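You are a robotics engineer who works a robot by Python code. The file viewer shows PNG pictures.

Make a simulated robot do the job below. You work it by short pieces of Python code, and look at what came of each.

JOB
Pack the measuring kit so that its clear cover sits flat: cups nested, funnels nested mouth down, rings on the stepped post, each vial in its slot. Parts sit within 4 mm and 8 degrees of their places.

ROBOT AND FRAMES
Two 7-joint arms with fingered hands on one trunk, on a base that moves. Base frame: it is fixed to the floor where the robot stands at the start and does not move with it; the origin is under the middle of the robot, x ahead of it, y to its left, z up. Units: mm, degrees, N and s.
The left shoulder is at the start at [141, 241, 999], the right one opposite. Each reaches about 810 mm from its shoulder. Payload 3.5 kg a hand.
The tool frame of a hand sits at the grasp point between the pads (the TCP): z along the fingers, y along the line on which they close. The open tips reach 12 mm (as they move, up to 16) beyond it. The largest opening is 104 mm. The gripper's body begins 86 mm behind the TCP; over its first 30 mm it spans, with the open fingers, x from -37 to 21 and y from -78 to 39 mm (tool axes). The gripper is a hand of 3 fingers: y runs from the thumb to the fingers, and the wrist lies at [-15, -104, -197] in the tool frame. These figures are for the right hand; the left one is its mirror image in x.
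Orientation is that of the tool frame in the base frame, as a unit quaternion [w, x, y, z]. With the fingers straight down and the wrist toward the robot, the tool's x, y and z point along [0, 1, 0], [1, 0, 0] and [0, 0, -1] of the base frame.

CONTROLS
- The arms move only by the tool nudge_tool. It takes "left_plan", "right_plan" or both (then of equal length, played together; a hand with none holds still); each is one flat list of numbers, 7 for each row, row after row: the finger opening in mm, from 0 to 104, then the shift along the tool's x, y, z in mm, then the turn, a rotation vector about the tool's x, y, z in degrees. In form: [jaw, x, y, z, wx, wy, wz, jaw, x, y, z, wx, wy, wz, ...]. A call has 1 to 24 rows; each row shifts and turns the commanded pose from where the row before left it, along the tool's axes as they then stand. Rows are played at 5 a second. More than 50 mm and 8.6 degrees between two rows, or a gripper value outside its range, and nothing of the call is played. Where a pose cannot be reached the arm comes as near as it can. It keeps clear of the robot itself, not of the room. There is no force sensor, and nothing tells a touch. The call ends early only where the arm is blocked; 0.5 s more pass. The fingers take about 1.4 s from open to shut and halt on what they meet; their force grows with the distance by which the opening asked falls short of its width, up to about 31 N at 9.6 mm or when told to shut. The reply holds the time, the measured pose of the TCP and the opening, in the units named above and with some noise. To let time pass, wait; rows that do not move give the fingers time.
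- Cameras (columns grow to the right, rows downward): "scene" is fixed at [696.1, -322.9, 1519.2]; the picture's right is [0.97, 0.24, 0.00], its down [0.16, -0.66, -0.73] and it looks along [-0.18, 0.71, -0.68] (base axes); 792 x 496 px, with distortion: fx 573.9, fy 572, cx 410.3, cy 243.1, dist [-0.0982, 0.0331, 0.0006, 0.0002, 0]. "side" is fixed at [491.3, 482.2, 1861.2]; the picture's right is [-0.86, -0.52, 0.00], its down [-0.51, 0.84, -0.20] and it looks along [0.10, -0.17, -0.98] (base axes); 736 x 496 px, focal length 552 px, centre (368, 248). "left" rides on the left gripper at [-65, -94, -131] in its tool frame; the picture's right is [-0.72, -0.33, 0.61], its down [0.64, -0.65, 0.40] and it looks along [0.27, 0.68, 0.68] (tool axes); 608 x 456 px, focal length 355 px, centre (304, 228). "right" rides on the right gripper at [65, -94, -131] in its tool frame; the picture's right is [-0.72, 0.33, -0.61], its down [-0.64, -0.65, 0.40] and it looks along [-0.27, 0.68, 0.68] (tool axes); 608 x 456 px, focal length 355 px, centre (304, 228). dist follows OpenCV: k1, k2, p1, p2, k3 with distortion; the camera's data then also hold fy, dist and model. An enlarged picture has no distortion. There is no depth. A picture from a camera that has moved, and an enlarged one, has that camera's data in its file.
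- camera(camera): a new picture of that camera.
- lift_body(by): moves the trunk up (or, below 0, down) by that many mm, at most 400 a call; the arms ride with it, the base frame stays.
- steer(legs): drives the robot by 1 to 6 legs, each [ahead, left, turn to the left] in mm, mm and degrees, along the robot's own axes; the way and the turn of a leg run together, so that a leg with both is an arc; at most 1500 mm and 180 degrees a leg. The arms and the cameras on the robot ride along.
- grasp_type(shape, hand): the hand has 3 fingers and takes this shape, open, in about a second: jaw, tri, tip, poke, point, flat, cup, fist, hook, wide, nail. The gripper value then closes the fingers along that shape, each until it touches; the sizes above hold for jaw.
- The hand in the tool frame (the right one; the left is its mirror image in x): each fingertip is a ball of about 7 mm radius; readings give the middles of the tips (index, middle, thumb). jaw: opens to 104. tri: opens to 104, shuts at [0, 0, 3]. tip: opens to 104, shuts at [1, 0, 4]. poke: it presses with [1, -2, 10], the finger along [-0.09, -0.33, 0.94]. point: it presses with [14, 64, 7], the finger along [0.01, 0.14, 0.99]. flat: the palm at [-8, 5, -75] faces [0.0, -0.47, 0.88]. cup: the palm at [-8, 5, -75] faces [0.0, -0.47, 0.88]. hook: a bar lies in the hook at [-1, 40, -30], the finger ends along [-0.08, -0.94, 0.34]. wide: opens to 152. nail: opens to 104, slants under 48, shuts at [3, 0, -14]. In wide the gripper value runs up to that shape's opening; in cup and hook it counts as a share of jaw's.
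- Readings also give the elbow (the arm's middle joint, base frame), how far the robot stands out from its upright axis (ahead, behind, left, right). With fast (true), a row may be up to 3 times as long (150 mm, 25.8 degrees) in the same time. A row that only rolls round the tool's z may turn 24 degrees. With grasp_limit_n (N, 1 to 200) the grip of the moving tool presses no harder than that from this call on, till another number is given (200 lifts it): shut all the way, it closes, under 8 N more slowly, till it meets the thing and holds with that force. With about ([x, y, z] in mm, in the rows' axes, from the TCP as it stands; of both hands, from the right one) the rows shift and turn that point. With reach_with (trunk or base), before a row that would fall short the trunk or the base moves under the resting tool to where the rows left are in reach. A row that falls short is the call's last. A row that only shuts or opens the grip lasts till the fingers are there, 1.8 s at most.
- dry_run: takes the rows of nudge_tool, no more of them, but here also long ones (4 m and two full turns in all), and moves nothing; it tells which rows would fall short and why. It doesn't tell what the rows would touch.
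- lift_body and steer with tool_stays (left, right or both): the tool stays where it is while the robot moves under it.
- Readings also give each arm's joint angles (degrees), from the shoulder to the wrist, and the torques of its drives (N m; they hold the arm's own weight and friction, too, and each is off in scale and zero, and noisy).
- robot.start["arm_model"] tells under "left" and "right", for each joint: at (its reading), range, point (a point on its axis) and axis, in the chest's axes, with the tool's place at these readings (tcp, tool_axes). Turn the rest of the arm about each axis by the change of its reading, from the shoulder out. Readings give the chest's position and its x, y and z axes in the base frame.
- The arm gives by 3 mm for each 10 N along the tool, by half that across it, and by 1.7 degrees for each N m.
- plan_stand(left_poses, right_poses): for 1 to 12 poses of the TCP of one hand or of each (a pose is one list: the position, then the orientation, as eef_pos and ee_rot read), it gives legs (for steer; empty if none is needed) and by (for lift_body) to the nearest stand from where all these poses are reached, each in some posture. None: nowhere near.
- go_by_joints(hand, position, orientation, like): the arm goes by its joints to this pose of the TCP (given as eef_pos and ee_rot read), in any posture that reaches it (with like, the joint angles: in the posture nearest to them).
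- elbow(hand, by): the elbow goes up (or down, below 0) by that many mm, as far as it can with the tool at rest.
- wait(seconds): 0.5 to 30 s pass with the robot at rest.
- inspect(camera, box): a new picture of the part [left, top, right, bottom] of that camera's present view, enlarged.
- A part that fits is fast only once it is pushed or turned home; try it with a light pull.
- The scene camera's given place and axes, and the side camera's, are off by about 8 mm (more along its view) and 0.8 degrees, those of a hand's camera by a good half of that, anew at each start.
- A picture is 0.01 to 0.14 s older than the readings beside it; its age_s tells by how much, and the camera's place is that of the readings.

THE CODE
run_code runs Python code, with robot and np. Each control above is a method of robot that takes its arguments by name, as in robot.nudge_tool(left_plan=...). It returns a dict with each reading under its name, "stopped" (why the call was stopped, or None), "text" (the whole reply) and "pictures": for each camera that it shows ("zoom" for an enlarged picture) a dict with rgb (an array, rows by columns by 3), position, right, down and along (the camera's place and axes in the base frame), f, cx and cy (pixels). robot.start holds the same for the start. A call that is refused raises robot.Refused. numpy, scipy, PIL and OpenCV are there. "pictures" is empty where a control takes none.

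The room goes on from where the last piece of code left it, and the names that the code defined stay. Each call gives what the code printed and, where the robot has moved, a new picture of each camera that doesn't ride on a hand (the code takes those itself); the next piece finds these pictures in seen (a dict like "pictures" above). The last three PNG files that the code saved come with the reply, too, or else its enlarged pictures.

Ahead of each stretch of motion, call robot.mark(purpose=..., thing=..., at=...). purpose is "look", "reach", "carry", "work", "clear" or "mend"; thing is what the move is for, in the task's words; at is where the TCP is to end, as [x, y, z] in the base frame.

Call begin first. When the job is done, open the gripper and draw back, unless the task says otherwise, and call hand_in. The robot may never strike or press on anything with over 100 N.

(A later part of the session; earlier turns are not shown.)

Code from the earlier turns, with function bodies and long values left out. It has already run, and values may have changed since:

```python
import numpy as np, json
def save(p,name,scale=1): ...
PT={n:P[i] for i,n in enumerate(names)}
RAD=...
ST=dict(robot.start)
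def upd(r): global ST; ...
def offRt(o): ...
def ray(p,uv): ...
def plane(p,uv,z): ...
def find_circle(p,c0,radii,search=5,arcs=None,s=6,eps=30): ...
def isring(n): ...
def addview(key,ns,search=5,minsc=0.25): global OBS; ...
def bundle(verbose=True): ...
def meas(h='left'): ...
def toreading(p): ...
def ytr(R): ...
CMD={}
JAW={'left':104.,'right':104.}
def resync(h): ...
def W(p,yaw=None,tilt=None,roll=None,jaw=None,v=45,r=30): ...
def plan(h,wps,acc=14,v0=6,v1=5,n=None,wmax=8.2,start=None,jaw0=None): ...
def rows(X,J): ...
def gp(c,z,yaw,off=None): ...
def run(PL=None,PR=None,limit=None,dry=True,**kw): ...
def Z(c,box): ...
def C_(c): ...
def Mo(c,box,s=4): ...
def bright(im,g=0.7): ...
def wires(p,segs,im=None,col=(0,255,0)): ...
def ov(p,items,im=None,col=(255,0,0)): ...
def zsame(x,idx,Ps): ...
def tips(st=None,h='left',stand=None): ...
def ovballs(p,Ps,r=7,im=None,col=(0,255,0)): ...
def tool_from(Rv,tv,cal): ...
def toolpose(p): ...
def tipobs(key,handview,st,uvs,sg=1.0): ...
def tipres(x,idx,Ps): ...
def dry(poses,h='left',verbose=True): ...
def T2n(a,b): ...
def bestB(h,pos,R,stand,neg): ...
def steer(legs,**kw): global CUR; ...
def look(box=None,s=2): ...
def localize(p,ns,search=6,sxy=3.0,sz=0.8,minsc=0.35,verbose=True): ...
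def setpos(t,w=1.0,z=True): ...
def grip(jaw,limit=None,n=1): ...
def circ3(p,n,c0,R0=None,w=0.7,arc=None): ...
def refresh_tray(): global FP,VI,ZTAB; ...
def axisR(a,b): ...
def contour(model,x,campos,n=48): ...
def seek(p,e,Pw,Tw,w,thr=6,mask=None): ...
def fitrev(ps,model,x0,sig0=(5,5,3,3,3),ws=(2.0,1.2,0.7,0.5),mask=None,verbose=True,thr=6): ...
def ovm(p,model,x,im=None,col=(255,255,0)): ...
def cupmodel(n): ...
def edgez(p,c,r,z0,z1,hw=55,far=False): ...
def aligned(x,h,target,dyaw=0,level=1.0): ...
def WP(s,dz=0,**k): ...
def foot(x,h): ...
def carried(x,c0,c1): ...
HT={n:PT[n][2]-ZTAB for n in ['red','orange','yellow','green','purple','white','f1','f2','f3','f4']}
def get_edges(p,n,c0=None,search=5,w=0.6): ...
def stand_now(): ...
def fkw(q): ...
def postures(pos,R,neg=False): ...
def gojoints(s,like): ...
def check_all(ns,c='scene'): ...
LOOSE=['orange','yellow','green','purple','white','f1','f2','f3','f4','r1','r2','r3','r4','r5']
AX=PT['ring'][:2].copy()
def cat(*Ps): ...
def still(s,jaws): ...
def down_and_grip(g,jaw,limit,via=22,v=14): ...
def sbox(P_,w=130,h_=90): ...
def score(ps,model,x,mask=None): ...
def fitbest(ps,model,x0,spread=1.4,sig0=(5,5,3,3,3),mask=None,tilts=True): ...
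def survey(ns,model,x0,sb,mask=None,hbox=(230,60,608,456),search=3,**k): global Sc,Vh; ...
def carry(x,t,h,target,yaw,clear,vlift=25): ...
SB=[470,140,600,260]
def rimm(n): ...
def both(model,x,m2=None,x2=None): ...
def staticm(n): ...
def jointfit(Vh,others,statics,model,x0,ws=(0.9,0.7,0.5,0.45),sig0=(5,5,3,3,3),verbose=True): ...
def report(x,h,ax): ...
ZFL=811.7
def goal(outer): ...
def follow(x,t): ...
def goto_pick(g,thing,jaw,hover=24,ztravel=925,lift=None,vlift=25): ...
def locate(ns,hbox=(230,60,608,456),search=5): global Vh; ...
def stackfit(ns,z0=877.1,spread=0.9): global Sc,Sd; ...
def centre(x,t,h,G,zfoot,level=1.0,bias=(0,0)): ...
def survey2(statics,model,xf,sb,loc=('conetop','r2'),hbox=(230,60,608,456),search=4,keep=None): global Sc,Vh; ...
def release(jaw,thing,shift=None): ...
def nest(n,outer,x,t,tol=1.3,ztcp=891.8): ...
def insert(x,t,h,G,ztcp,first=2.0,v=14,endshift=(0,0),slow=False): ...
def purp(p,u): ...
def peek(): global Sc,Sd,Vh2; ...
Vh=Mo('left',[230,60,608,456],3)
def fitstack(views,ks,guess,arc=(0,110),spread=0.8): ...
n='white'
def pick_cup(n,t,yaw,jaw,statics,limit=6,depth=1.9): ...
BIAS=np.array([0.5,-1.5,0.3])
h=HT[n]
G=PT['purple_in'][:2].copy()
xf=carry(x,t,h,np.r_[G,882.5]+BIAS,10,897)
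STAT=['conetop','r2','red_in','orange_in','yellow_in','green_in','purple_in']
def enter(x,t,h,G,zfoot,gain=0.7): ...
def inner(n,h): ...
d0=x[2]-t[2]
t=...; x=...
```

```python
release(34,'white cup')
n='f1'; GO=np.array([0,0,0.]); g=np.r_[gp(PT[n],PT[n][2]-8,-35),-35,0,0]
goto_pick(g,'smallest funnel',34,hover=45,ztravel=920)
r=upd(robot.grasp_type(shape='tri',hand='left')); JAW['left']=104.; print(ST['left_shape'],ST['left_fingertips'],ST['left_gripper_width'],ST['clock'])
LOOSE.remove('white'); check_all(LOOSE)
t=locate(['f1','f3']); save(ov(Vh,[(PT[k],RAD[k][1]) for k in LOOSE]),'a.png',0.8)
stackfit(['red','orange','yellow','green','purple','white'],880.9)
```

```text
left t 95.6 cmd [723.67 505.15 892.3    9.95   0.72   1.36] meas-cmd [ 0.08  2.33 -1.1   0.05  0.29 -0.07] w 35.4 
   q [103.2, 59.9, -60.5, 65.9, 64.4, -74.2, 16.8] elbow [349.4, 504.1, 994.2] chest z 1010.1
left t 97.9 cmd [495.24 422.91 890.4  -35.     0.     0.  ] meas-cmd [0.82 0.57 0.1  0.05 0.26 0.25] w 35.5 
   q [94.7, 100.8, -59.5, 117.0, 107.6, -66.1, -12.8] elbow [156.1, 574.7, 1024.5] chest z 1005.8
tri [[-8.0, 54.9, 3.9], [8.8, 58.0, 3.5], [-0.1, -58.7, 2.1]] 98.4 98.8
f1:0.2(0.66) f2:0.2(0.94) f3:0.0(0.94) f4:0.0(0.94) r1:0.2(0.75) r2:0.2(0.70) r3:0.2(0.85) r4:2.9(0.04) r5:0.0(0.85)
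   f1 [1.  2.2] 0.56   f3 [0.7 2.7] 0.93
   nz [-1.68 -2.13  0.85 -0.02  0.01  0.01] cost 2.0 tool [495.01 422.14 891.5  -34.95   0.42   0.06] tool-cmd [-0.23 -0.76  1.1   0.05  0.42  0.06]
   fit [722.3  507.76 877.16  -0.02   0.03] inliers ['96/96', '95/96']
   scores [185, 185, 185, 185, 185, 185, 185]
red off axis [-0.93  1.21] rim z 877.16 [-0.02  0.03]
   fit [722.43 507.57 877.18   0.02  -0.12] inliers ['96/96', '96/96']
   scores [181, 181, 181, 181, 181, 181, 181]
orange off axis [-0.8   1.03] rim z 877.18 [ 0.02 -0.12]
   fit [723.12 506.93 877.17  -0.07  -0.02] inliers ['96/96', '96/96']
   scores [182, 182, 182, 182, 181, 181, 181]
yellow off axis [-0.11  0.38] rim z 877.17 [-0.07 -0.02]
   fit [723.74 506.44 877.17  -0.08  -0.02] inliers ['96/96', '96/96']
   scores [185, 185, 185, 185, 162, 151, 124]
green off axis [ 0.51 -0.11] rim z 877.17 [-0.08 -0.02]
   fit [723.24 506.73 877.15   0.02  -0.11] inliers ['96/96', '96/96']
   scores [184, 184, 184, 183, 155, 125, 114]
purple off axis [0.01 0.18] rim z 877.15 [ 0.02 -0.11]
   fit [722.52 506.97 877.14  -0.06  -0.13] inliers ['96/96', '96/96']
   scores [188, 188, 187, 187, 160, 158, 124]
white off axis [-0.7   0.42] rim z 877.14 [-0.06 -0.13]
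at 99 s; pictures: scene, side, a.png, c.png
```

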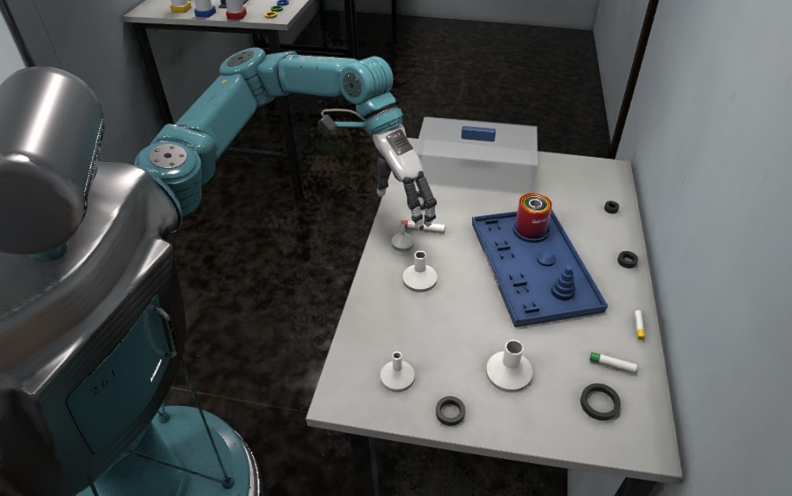

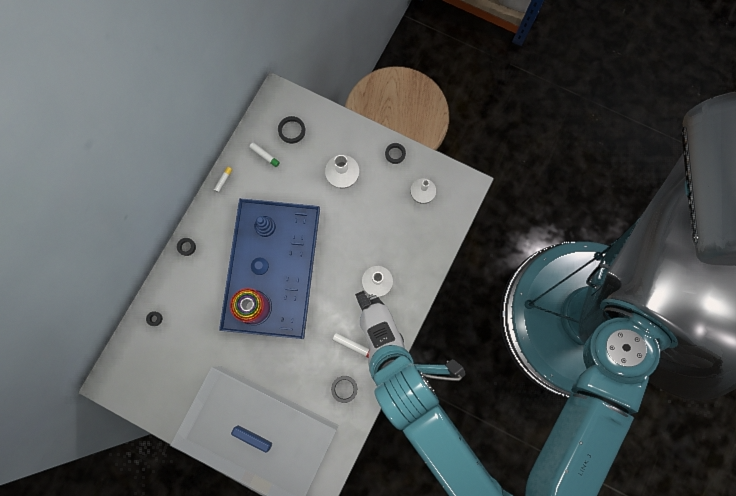

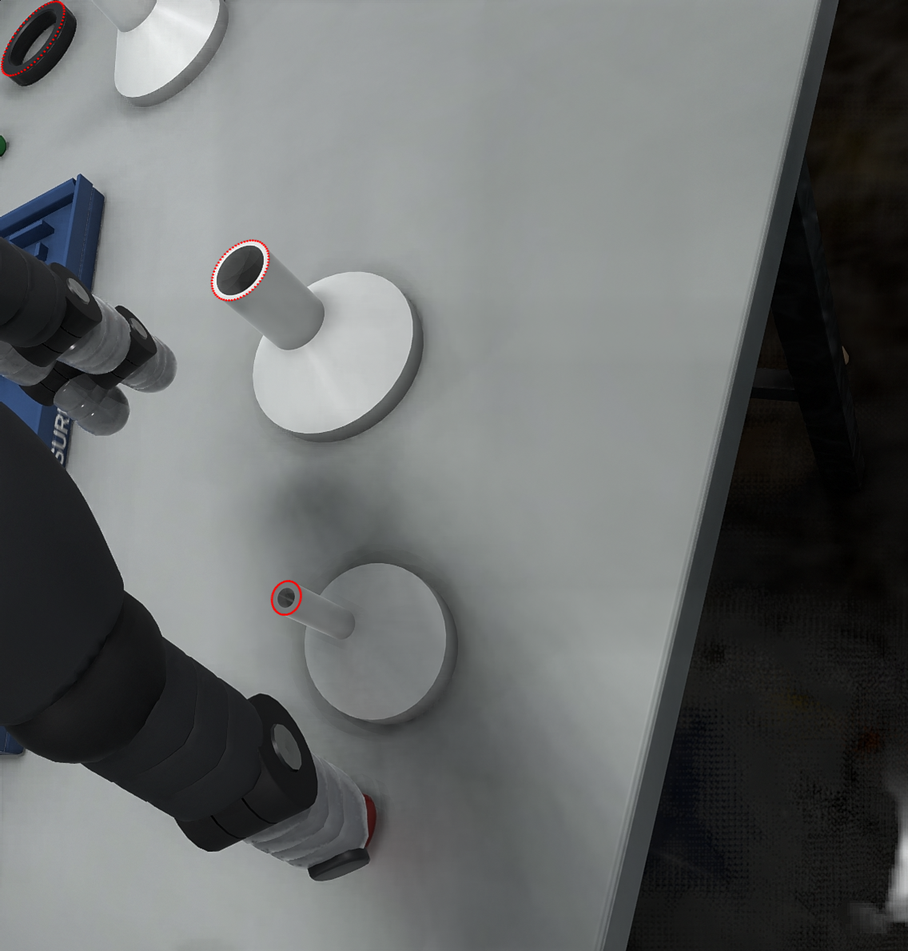

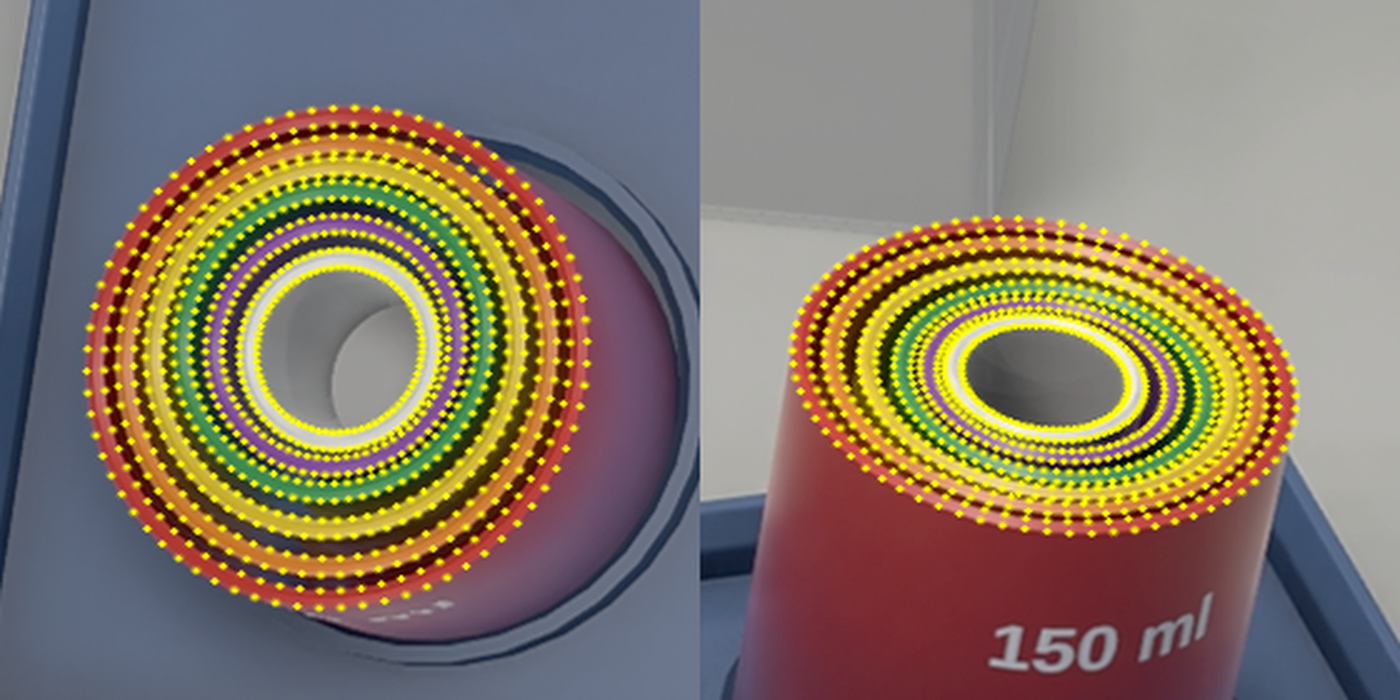

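```python
import inspect as _i
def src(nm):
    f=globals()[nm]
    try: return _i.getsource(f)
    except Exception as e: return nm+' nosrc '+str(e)
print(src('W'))
import dis
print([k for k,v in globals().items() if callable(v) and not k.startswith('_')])
```

```text
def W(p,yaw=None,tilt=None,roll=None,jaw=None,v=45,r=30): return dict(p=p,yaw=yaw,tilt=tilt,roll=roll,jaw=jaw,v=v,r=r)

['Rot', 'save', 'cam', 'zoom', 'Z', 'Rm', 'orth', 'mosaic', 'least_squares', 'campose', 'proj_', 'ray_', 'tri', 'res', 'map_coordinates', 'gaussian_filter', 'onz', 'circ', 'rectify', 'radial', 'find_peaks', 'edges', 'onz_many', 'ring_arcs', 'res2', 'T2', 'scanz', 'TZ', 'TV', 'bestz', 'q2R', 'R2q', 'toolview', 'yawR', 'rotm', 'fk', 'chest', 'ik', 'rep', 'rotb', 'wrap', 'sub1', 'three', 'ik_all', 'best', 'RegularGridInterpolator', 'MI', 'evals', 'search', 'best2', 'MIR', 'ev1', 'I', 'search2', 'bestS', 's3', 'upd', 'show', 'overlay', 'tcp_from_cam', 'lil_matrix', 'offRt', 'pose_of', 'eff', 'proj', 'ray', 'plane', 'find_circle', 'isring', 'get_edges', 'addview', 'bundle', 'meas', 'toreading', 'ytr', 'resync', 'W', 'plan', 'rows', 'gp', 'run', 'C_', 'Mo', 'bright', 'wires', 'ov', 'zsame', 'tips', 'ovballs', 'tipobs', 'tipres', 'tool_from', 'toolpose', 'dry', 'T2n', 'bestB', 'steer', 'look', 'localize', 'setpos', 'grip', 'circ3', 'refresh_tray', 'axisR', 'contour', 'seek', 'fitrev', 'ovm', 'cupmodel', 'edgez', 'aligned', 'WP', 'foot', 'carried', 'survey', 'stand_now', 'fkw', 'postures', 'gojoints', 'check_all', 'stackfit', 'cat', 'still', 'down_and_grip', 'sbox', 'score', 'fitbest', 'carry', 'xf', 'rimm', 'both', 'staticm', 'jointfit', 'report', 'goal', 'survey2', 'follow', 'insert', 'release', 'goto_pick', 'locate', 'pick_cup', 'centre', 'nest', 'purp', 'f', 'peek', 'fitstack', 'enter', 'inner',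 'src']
at 99 s; pictures: none, as the robot has not moved
```

```python
pl=C_('left'); ps=C_('scene'); pd=C_('side')
save(pl,'a.png',2); save(ps,'b.png',1.6); save(pd,'c.png',1.6)
```

```text
at 99 s; pictures: a.png, b.png, c.png
```

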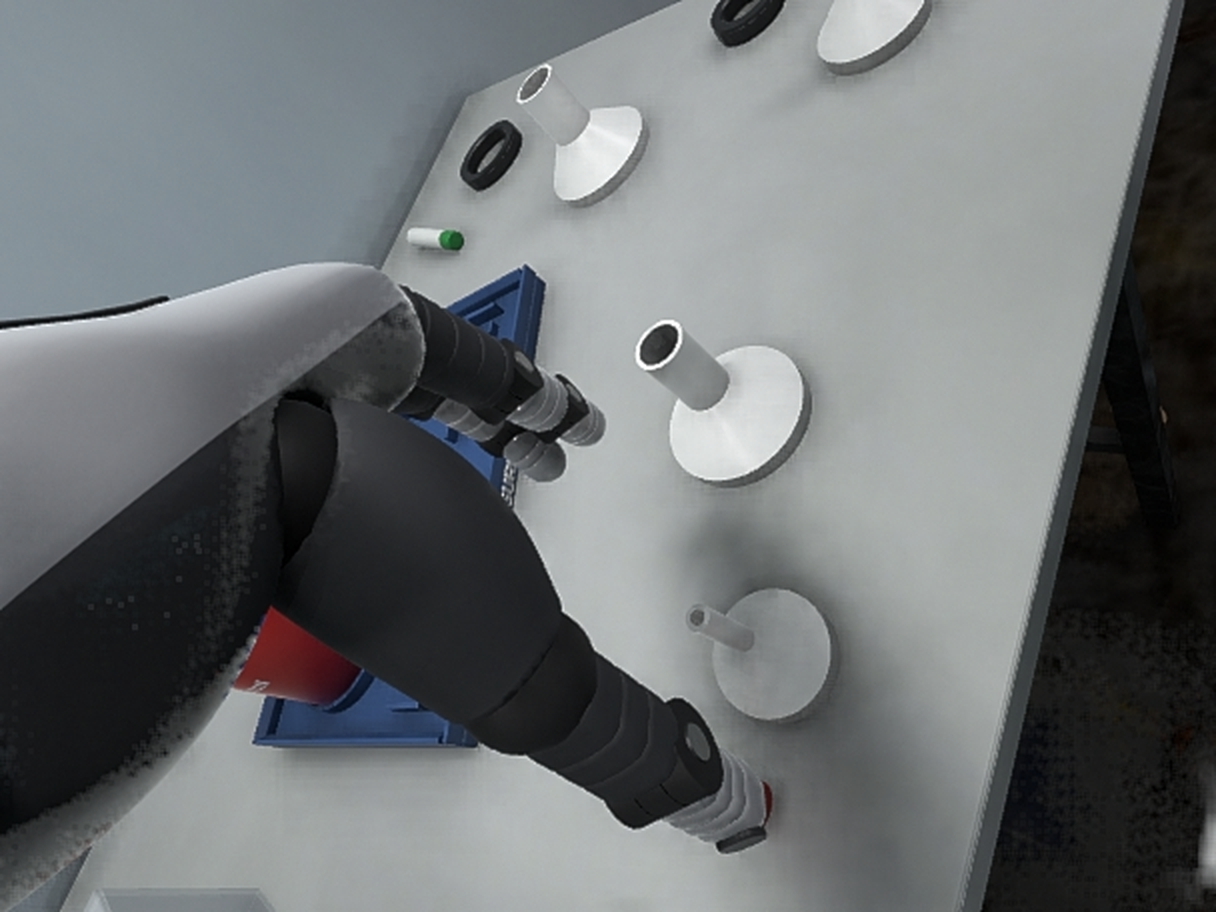

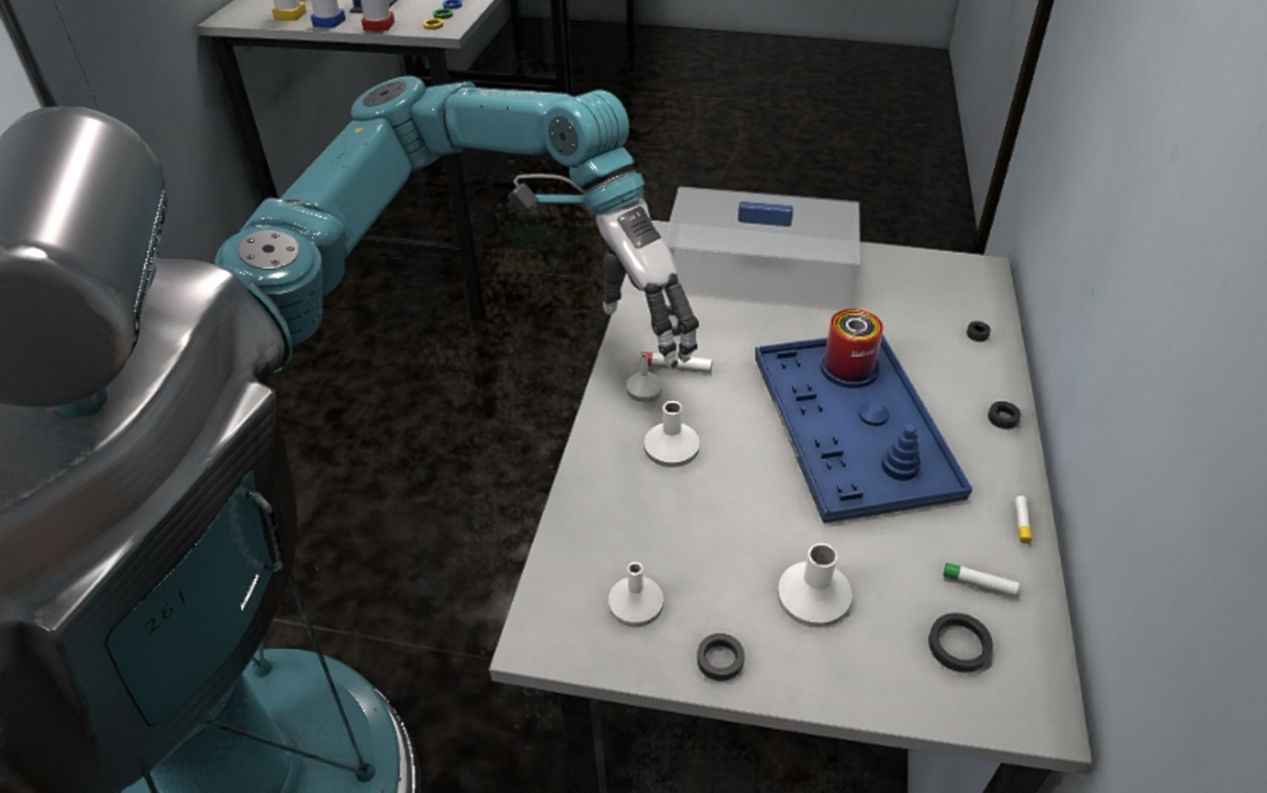

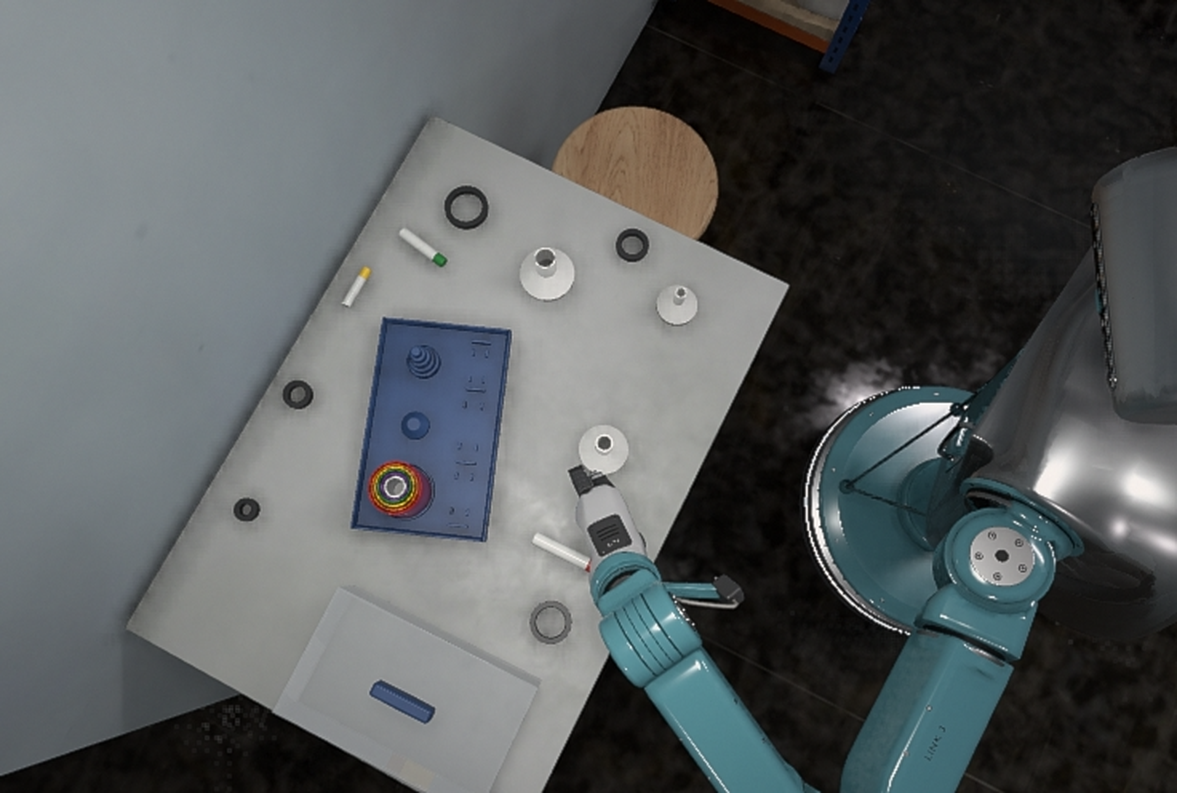

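```python
CMD['left'][:3]=t[:3]; GO=np.array([0.3,1.0,0]); n='f1'
g=np.r_[gp(PT[n],PT[n][2]-8,-35),-35,0,0]
robot.mark(purpose='reach',thing='smallest funnel',at=list(toreading(g[:3])))
X,J=plan('left',[WP(g,20,jaw=28,v=8,r=10),WP(g,v=8)],v0=4,v1=3)
print(len(J))
r=run((X,J))
print([ (k,ST[k]) for k in ST if 'tip' in k and 'left' in k])
def fmodel(n):
    h=HT[n]; ri,ro=RAD[n]; i=int(n[1])-1; rs=[20.9,25.6,30,34.5][i]; sb=[24.5,26,27.6,29][i]
    return [('c',0,ri,'all'),('c',0,ro,'all'),('l',0,ro,-h+sb,ro),('c',-h+7.8,rs,'all'),('c',-h+0.3,rs,'near')]
Vh=Mo('left',[230,60,608,456],3); Sc=Mo('scene',sbox(PT[n]),6)
both(fmodel(n),np.r_[PT[n],0,0])
```

```text
6
left t 100.5 cmd [494.25 423.24 845.4  -35.     0.     0.  ] meas-cmd [ 0.72  2.84 -0.8   0.16  0.31  0.1 ] w 31.0 
   q [90.6, 102.9, -65.7, 118.9, 105.6, -56.6, -15.4] elbow [145.1, 572.9, 1023.7] chest z 1005.8
[('left_fingertips', [[-8.7, 21.5, 3.3], [9.1, 22.0, 3.7], [-0.5, -24.4, 2.1]])]
at 100 s; pictures: scene, side, a.png, b.png
```

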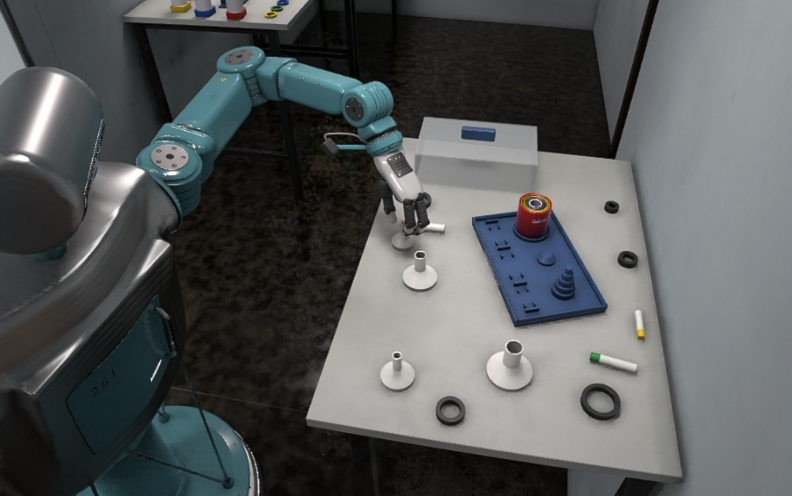

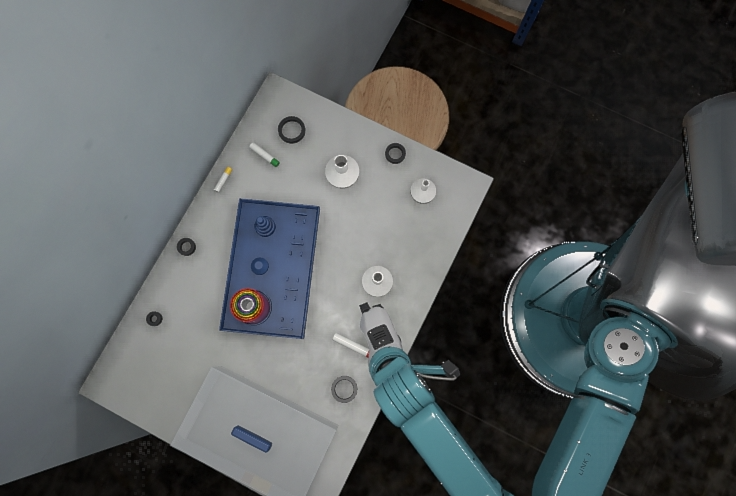

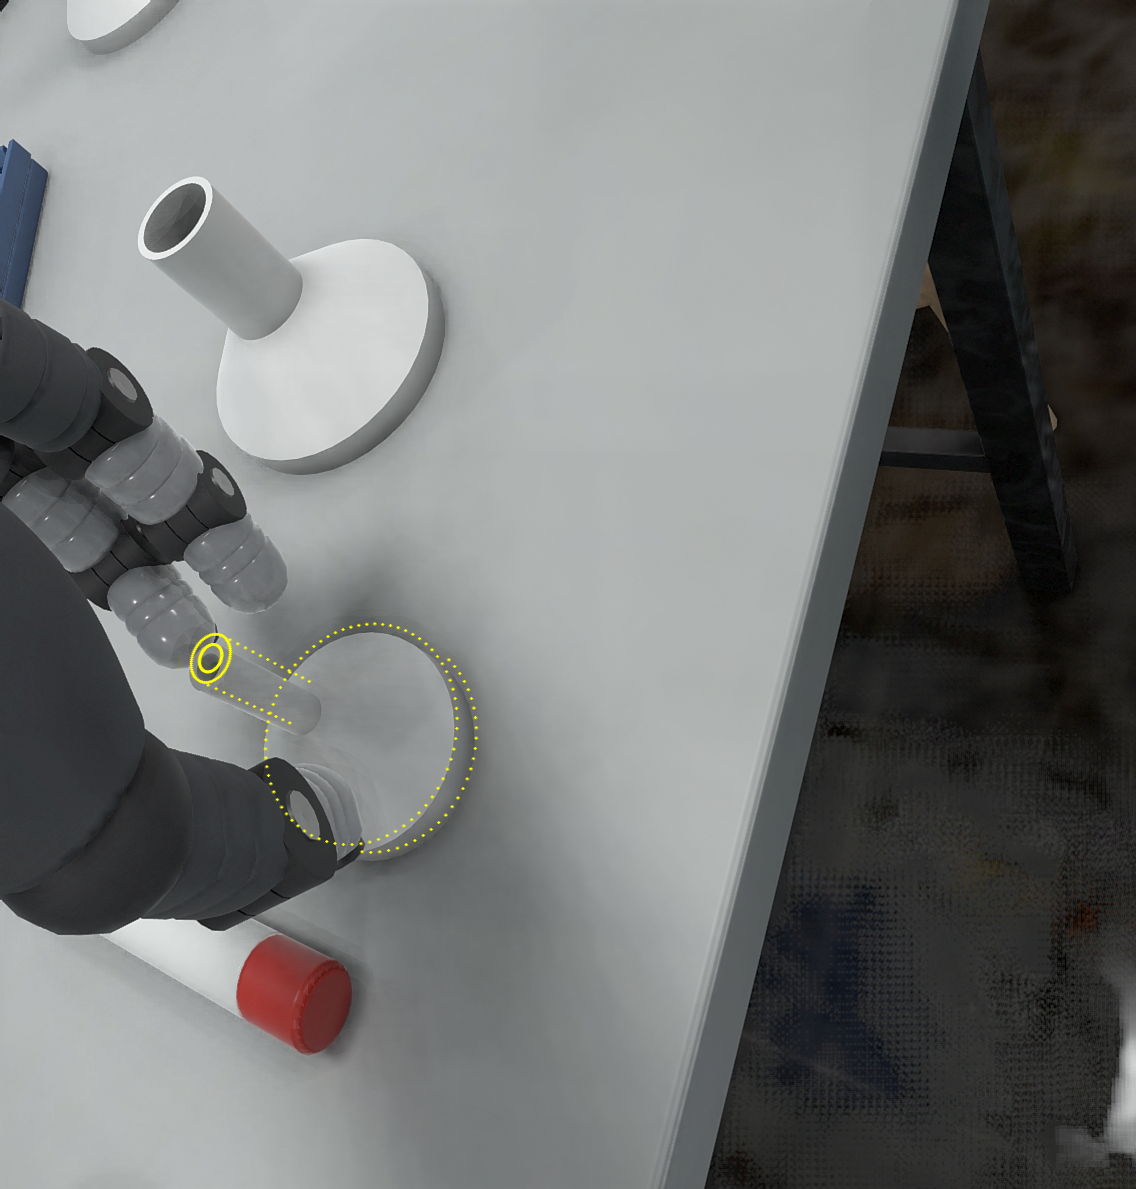

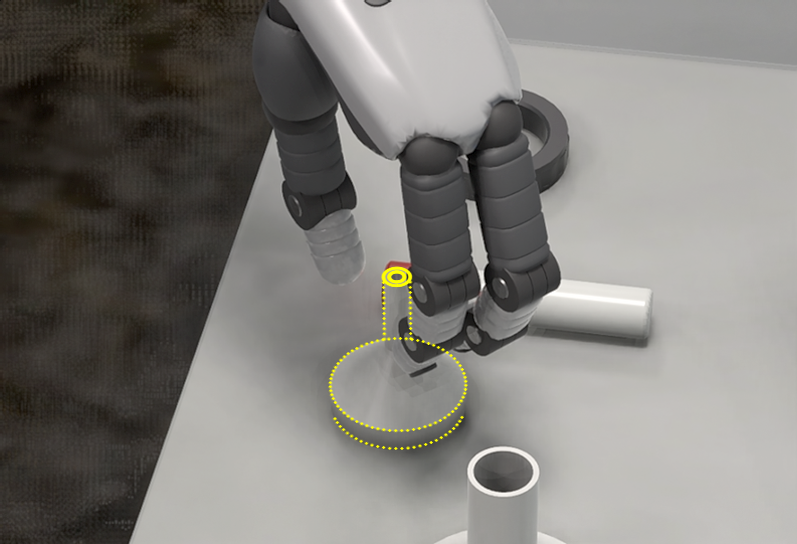

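```python
def fmodel(n):
    h=HT[n]; ri,ro=RAD[n]; i=int(n[1])-1; rs=[20.9,25.6,30,34.5][i]; sb=[24.5,26,27.6,29][i]
    return [('c',0,ri,'all'),('c',0,ro,'all'),('l',0,ro,-h+sb,ro),('c',-h+7.8,rs,'all'),('c',-h+0.3,rs,'near')]
t=localize(Vh,['f3'],search=5,minsc=0.3)
t,_,_=jointfit(Vh,[],[(fmodel('f3'),np.r_[PT['f3'],0,0]),(fmodel('f1'),np.r_[PT['f1'],0,0])],None,np.zeros(5),ws=(1.6,.9,.6,.45),verbose=False)
x=fitbest([Vh,Sc],fmodel('f1'),np.r_[PT['f1'],0,0])
t,x,_=jointfit(Vh,[Sc],[(fmodel('f3'),np.r_[PT['f3'],0,0])],fmodel('f1'),x)
both(fmodel('f1'),x,fmodel('f3'),np.r_[PT['f3'],0,0])
```

```text
f3 [-1.2  2.5] 0.9
   nz [ 0.2  -1.96  0.62 -0.01  0.01  0.  ] cost 1.0 tool [495.35 422.85 845.45 -34.86   0.3    0.11] tool-cmd [ 1.1  -0.39  0.05  0.14  0.3   0.11]
   fit [495.27 422.91 853.37   0.06   0.06] inliers ['177/187', '164/187']
   scores [319, 319, 233, 233, 231, 228, 227]
   joint nz [-0.68 -1.29  0.74 -0.13  0.06  0.02] x [495.29 422.82 853.44   0.05   0.05] inl ['181/187', '177/187', '163/187'] score 482 
   tool [494.68 423.24 845.77 -34.9    0.43   0.09] tool-cmd [0.43 0.01 0.37 0.1  0.43 0.09] in tool [ 0.01  0.8  -7.66]
at 100 s; pictures: a.png, b.png
```

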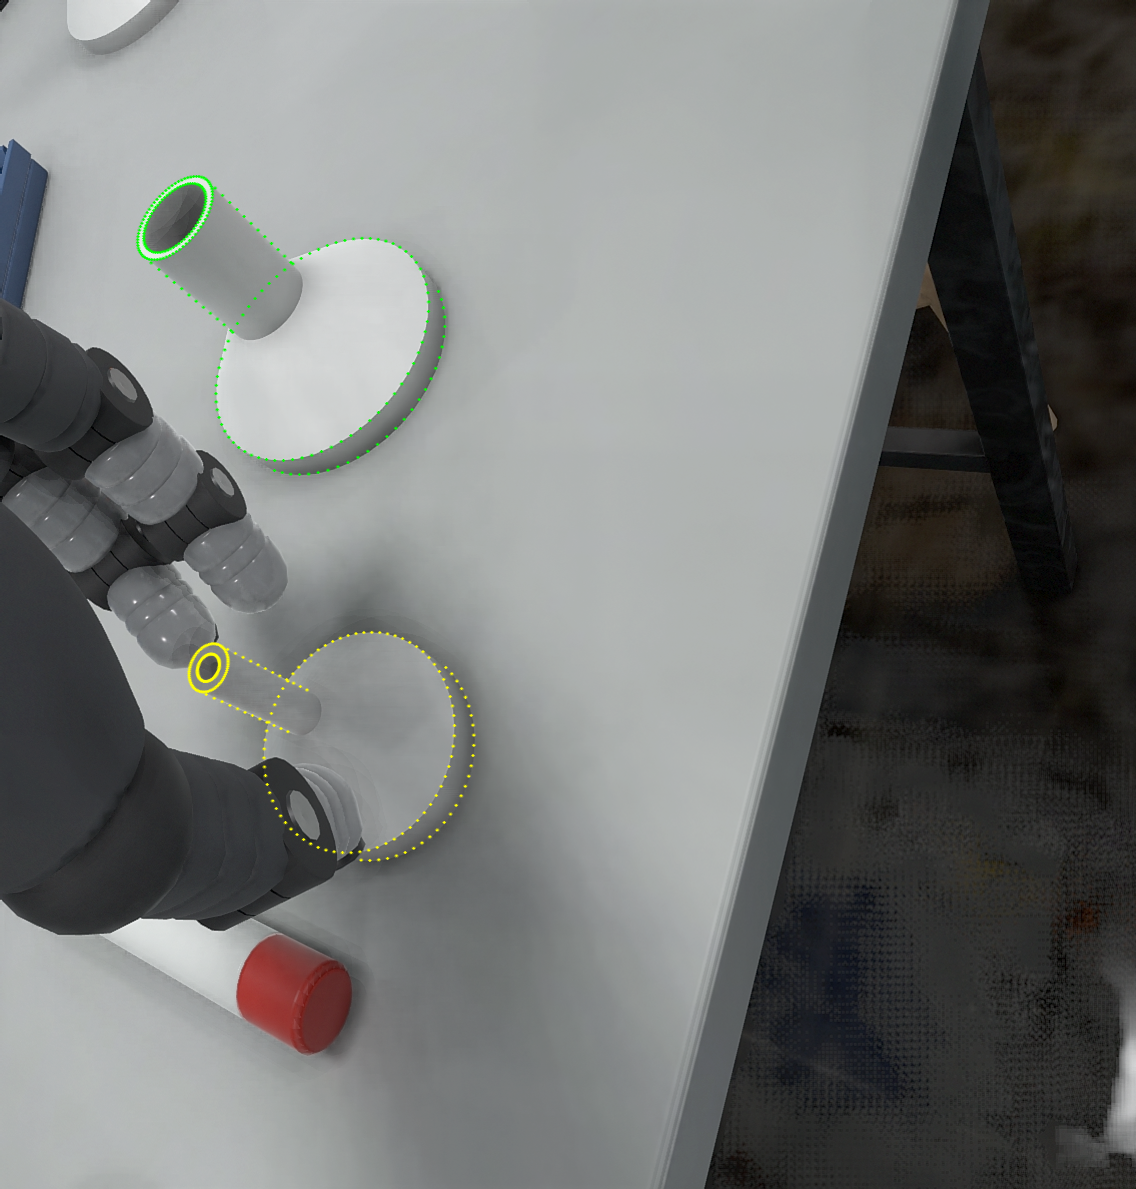

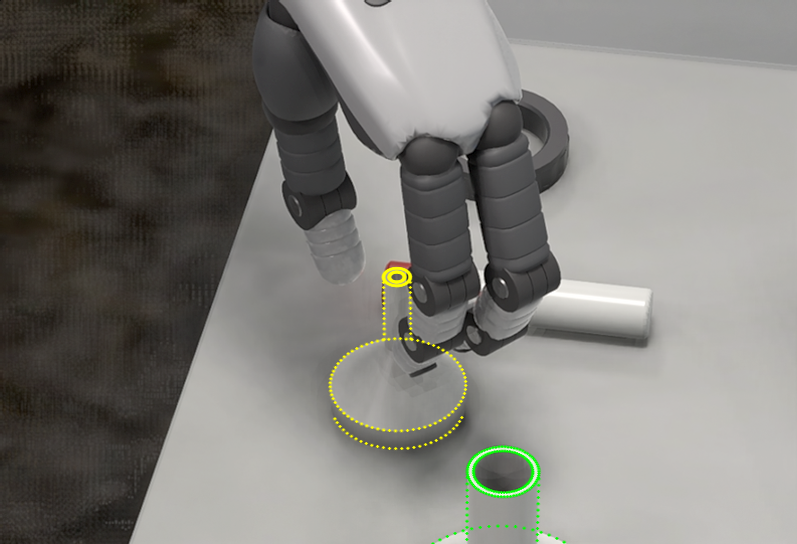

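```python
r=grip(0,limit=4)
print(ST['left_fingertips'])
def fst(n,c=None): return (fmodel(n),np.r_[PT[n] if c is None else c,0,0])
t,x=survey2([fst('f3')],fmodel('f1'),lambda t_:x,sbox(PT['f1']),loc=('f3',))
both(fmodel('f1'),x)
```

```text
left t 102.4 cmd [494.25 423.24 845.4  -35.     0.     0.  ] meas-cmd [ 0.82  2.84 -0.8   0.05  0.26  0.25] w 0.0 
   q [90.6, 102.9, -65.7, 118.9, 105.6, -56.6, -15.4] elbow [145.1, 572.9, 1023.7] chest z 1005.8
[[-8.7, 5.2, 4.3], [8.0, 6.1, 3.1], [-0.2, -7.6, 3.3]]
   fit [495.25 421.47 853.37  -0.3   -0.78] inliers ['136/187', '101/187']
   scores [205, 204, 199, 193, 189, 185, 172]
   joint nz [-0.85 -1.45  0.48 -0.05  0.04  0.04] x [495.23 421.42 853.32  -0.29  -0.87] inl ['175/187', '135/187', '102/187'] score 369 
   tool [494.49 423.29 845.4  -34.86   0.35   0.11] tool-cmd [ 0.24  0.05 -0.    0.14  0.35  0.11] in tool [-1.1   1.72 -7.91]
at 102 s; pictures: scene, side, a.png, b.png
```

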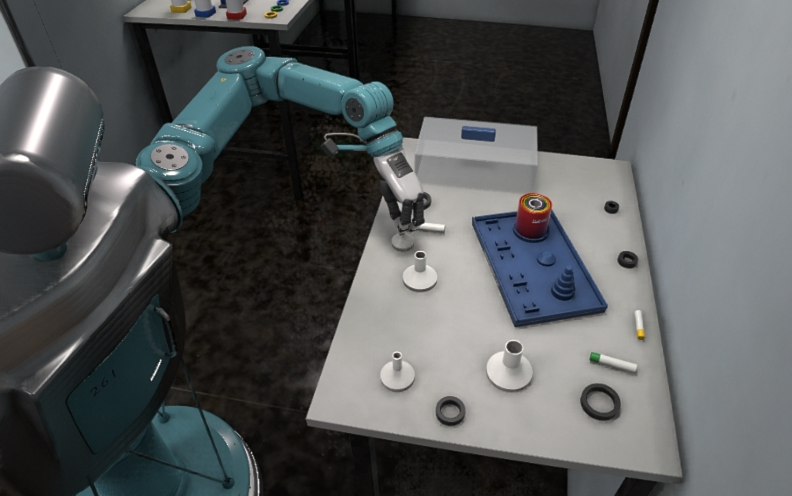

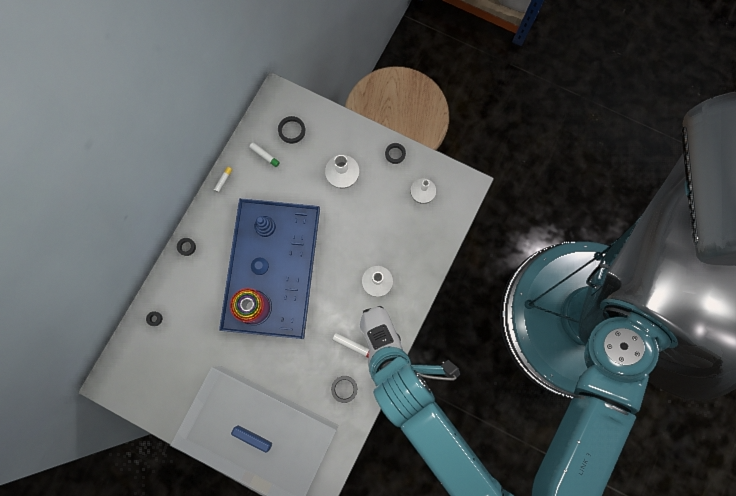

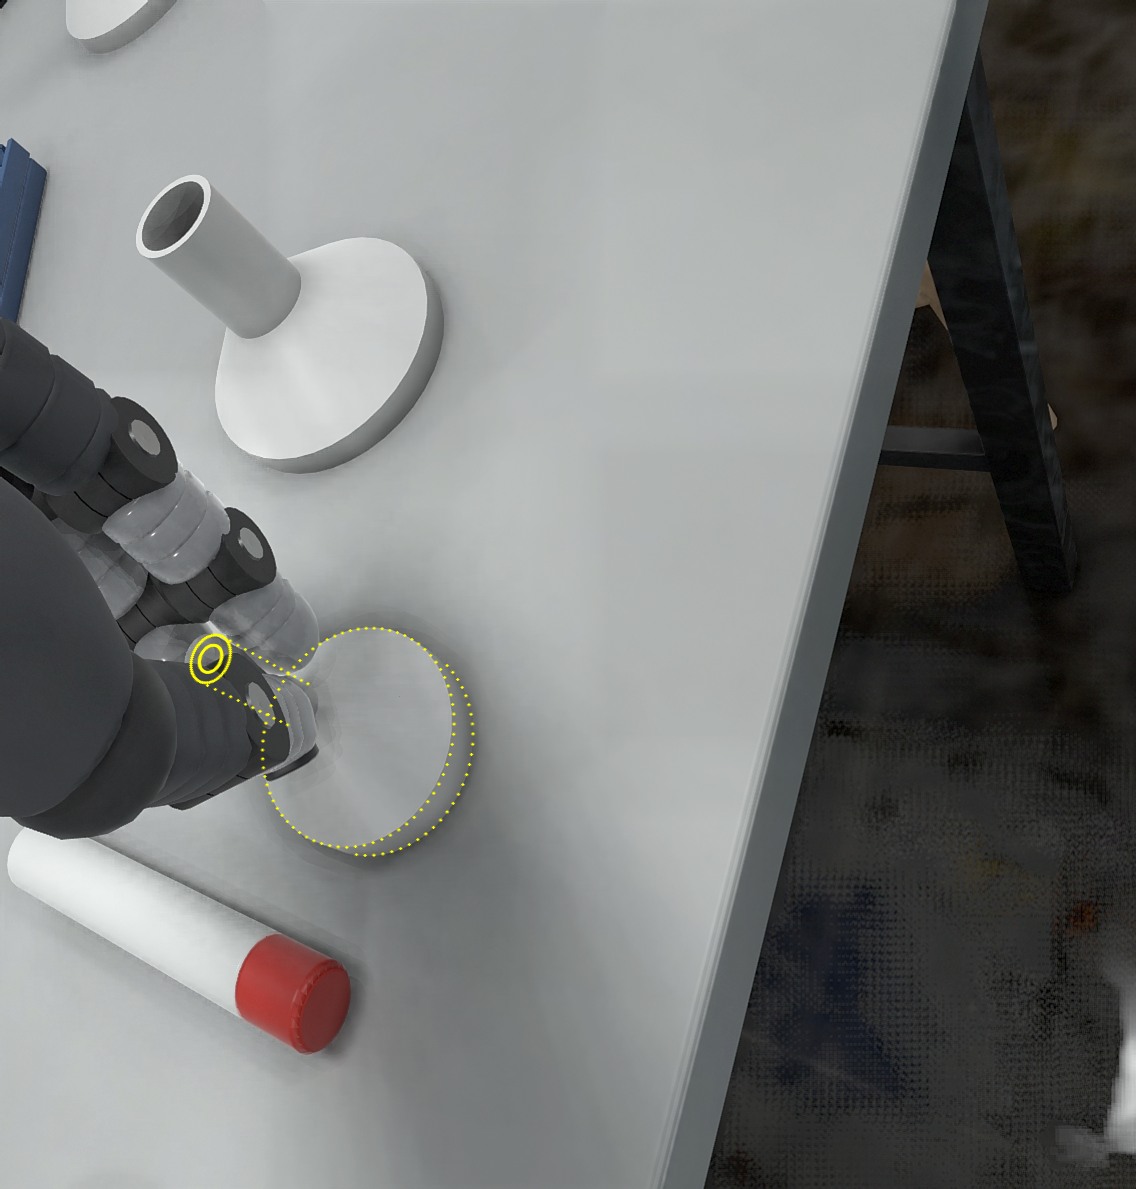

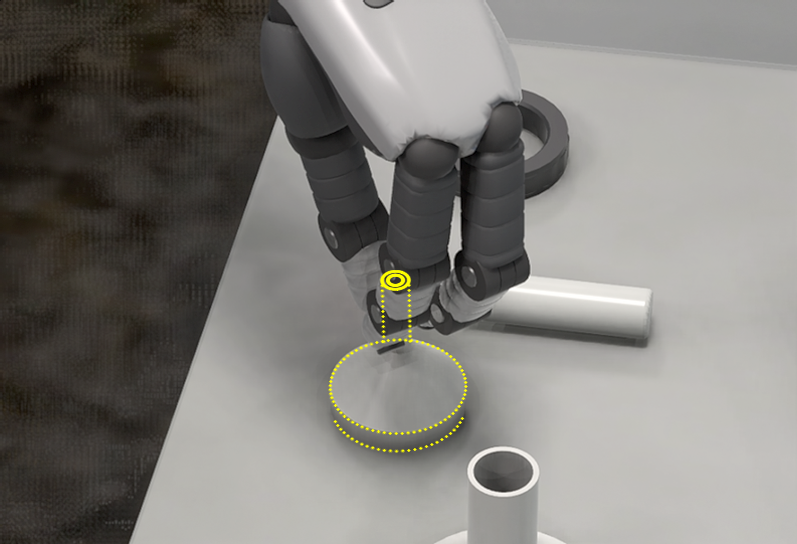

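```python
CX=np.array(PT['conetop'][:2]); h=HT['f1']
robot.mark(purpose='carry',thing='smallest funnel',at=list(toreading([CX[0],CX[1],ZFL+h-8])))
xf=carry(x,t,h,np.r_[CX,820.5]+BIAS,15,848)
print(ST['left_fingertips'])
POST=[('l',-2-12*i,r_,-11-12*i,r_) for i,r_ in enumerate([5.4,8.9,12.3,15.8,19.3])]
t,x=survey2(['r2'],fmodel('f1'),xf,sbox(np.r_[CX,845],150,110),loc=('r2',))
report(x,h,CX)
both(fmodel('f1'),x,POST,np.r_[790.9,363.1,870.2,0,0])
```

```text
left t 105.1 cmd [755.7  433.27 864.43  15.     0.26  -0.88] meas-cmd [ 0.48  1.03 -2.73 -0.01  0.33 -0.26] w 0.0 
   q [101.0, 51.2, -62.2, 66.1, 57.6, -74.0, 31.7] elbow [385.0, 472.8, 985.4] chest z 1009.3
[[-8.7, 5.2, 4.3], [8.8, 5.2, 3.6], [-0.3, -6.3, 3.1]]
   fit [758.11 432.53 872.38   1.18   1.3 ] inliers ['124/187', '109/187']
   scores [219, 219, 209, 201, 195, 180, 167]
   joint nz [-1.57 -1.13  1.21  0.02 -0.08 -0.04] x [758.21 433.28 871.58   2.01   2.14] inl ['38/38', '141/187', '137/187'] score 283 
   tool [755.15 433.1  863.41  14.95   0.55  -0.99] tool-cmd [-0.55 -0.17 -1.02 -0.06  0.29 -0.12] in tool [-0.75  3.08 -8.13]
foot z 820.08 foot off [-0.65 -2.88] top off [ 1.17 -0.96] lean [2.01 2.14]
at 105 s; pictures: scene, side, a.png, b.png
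```

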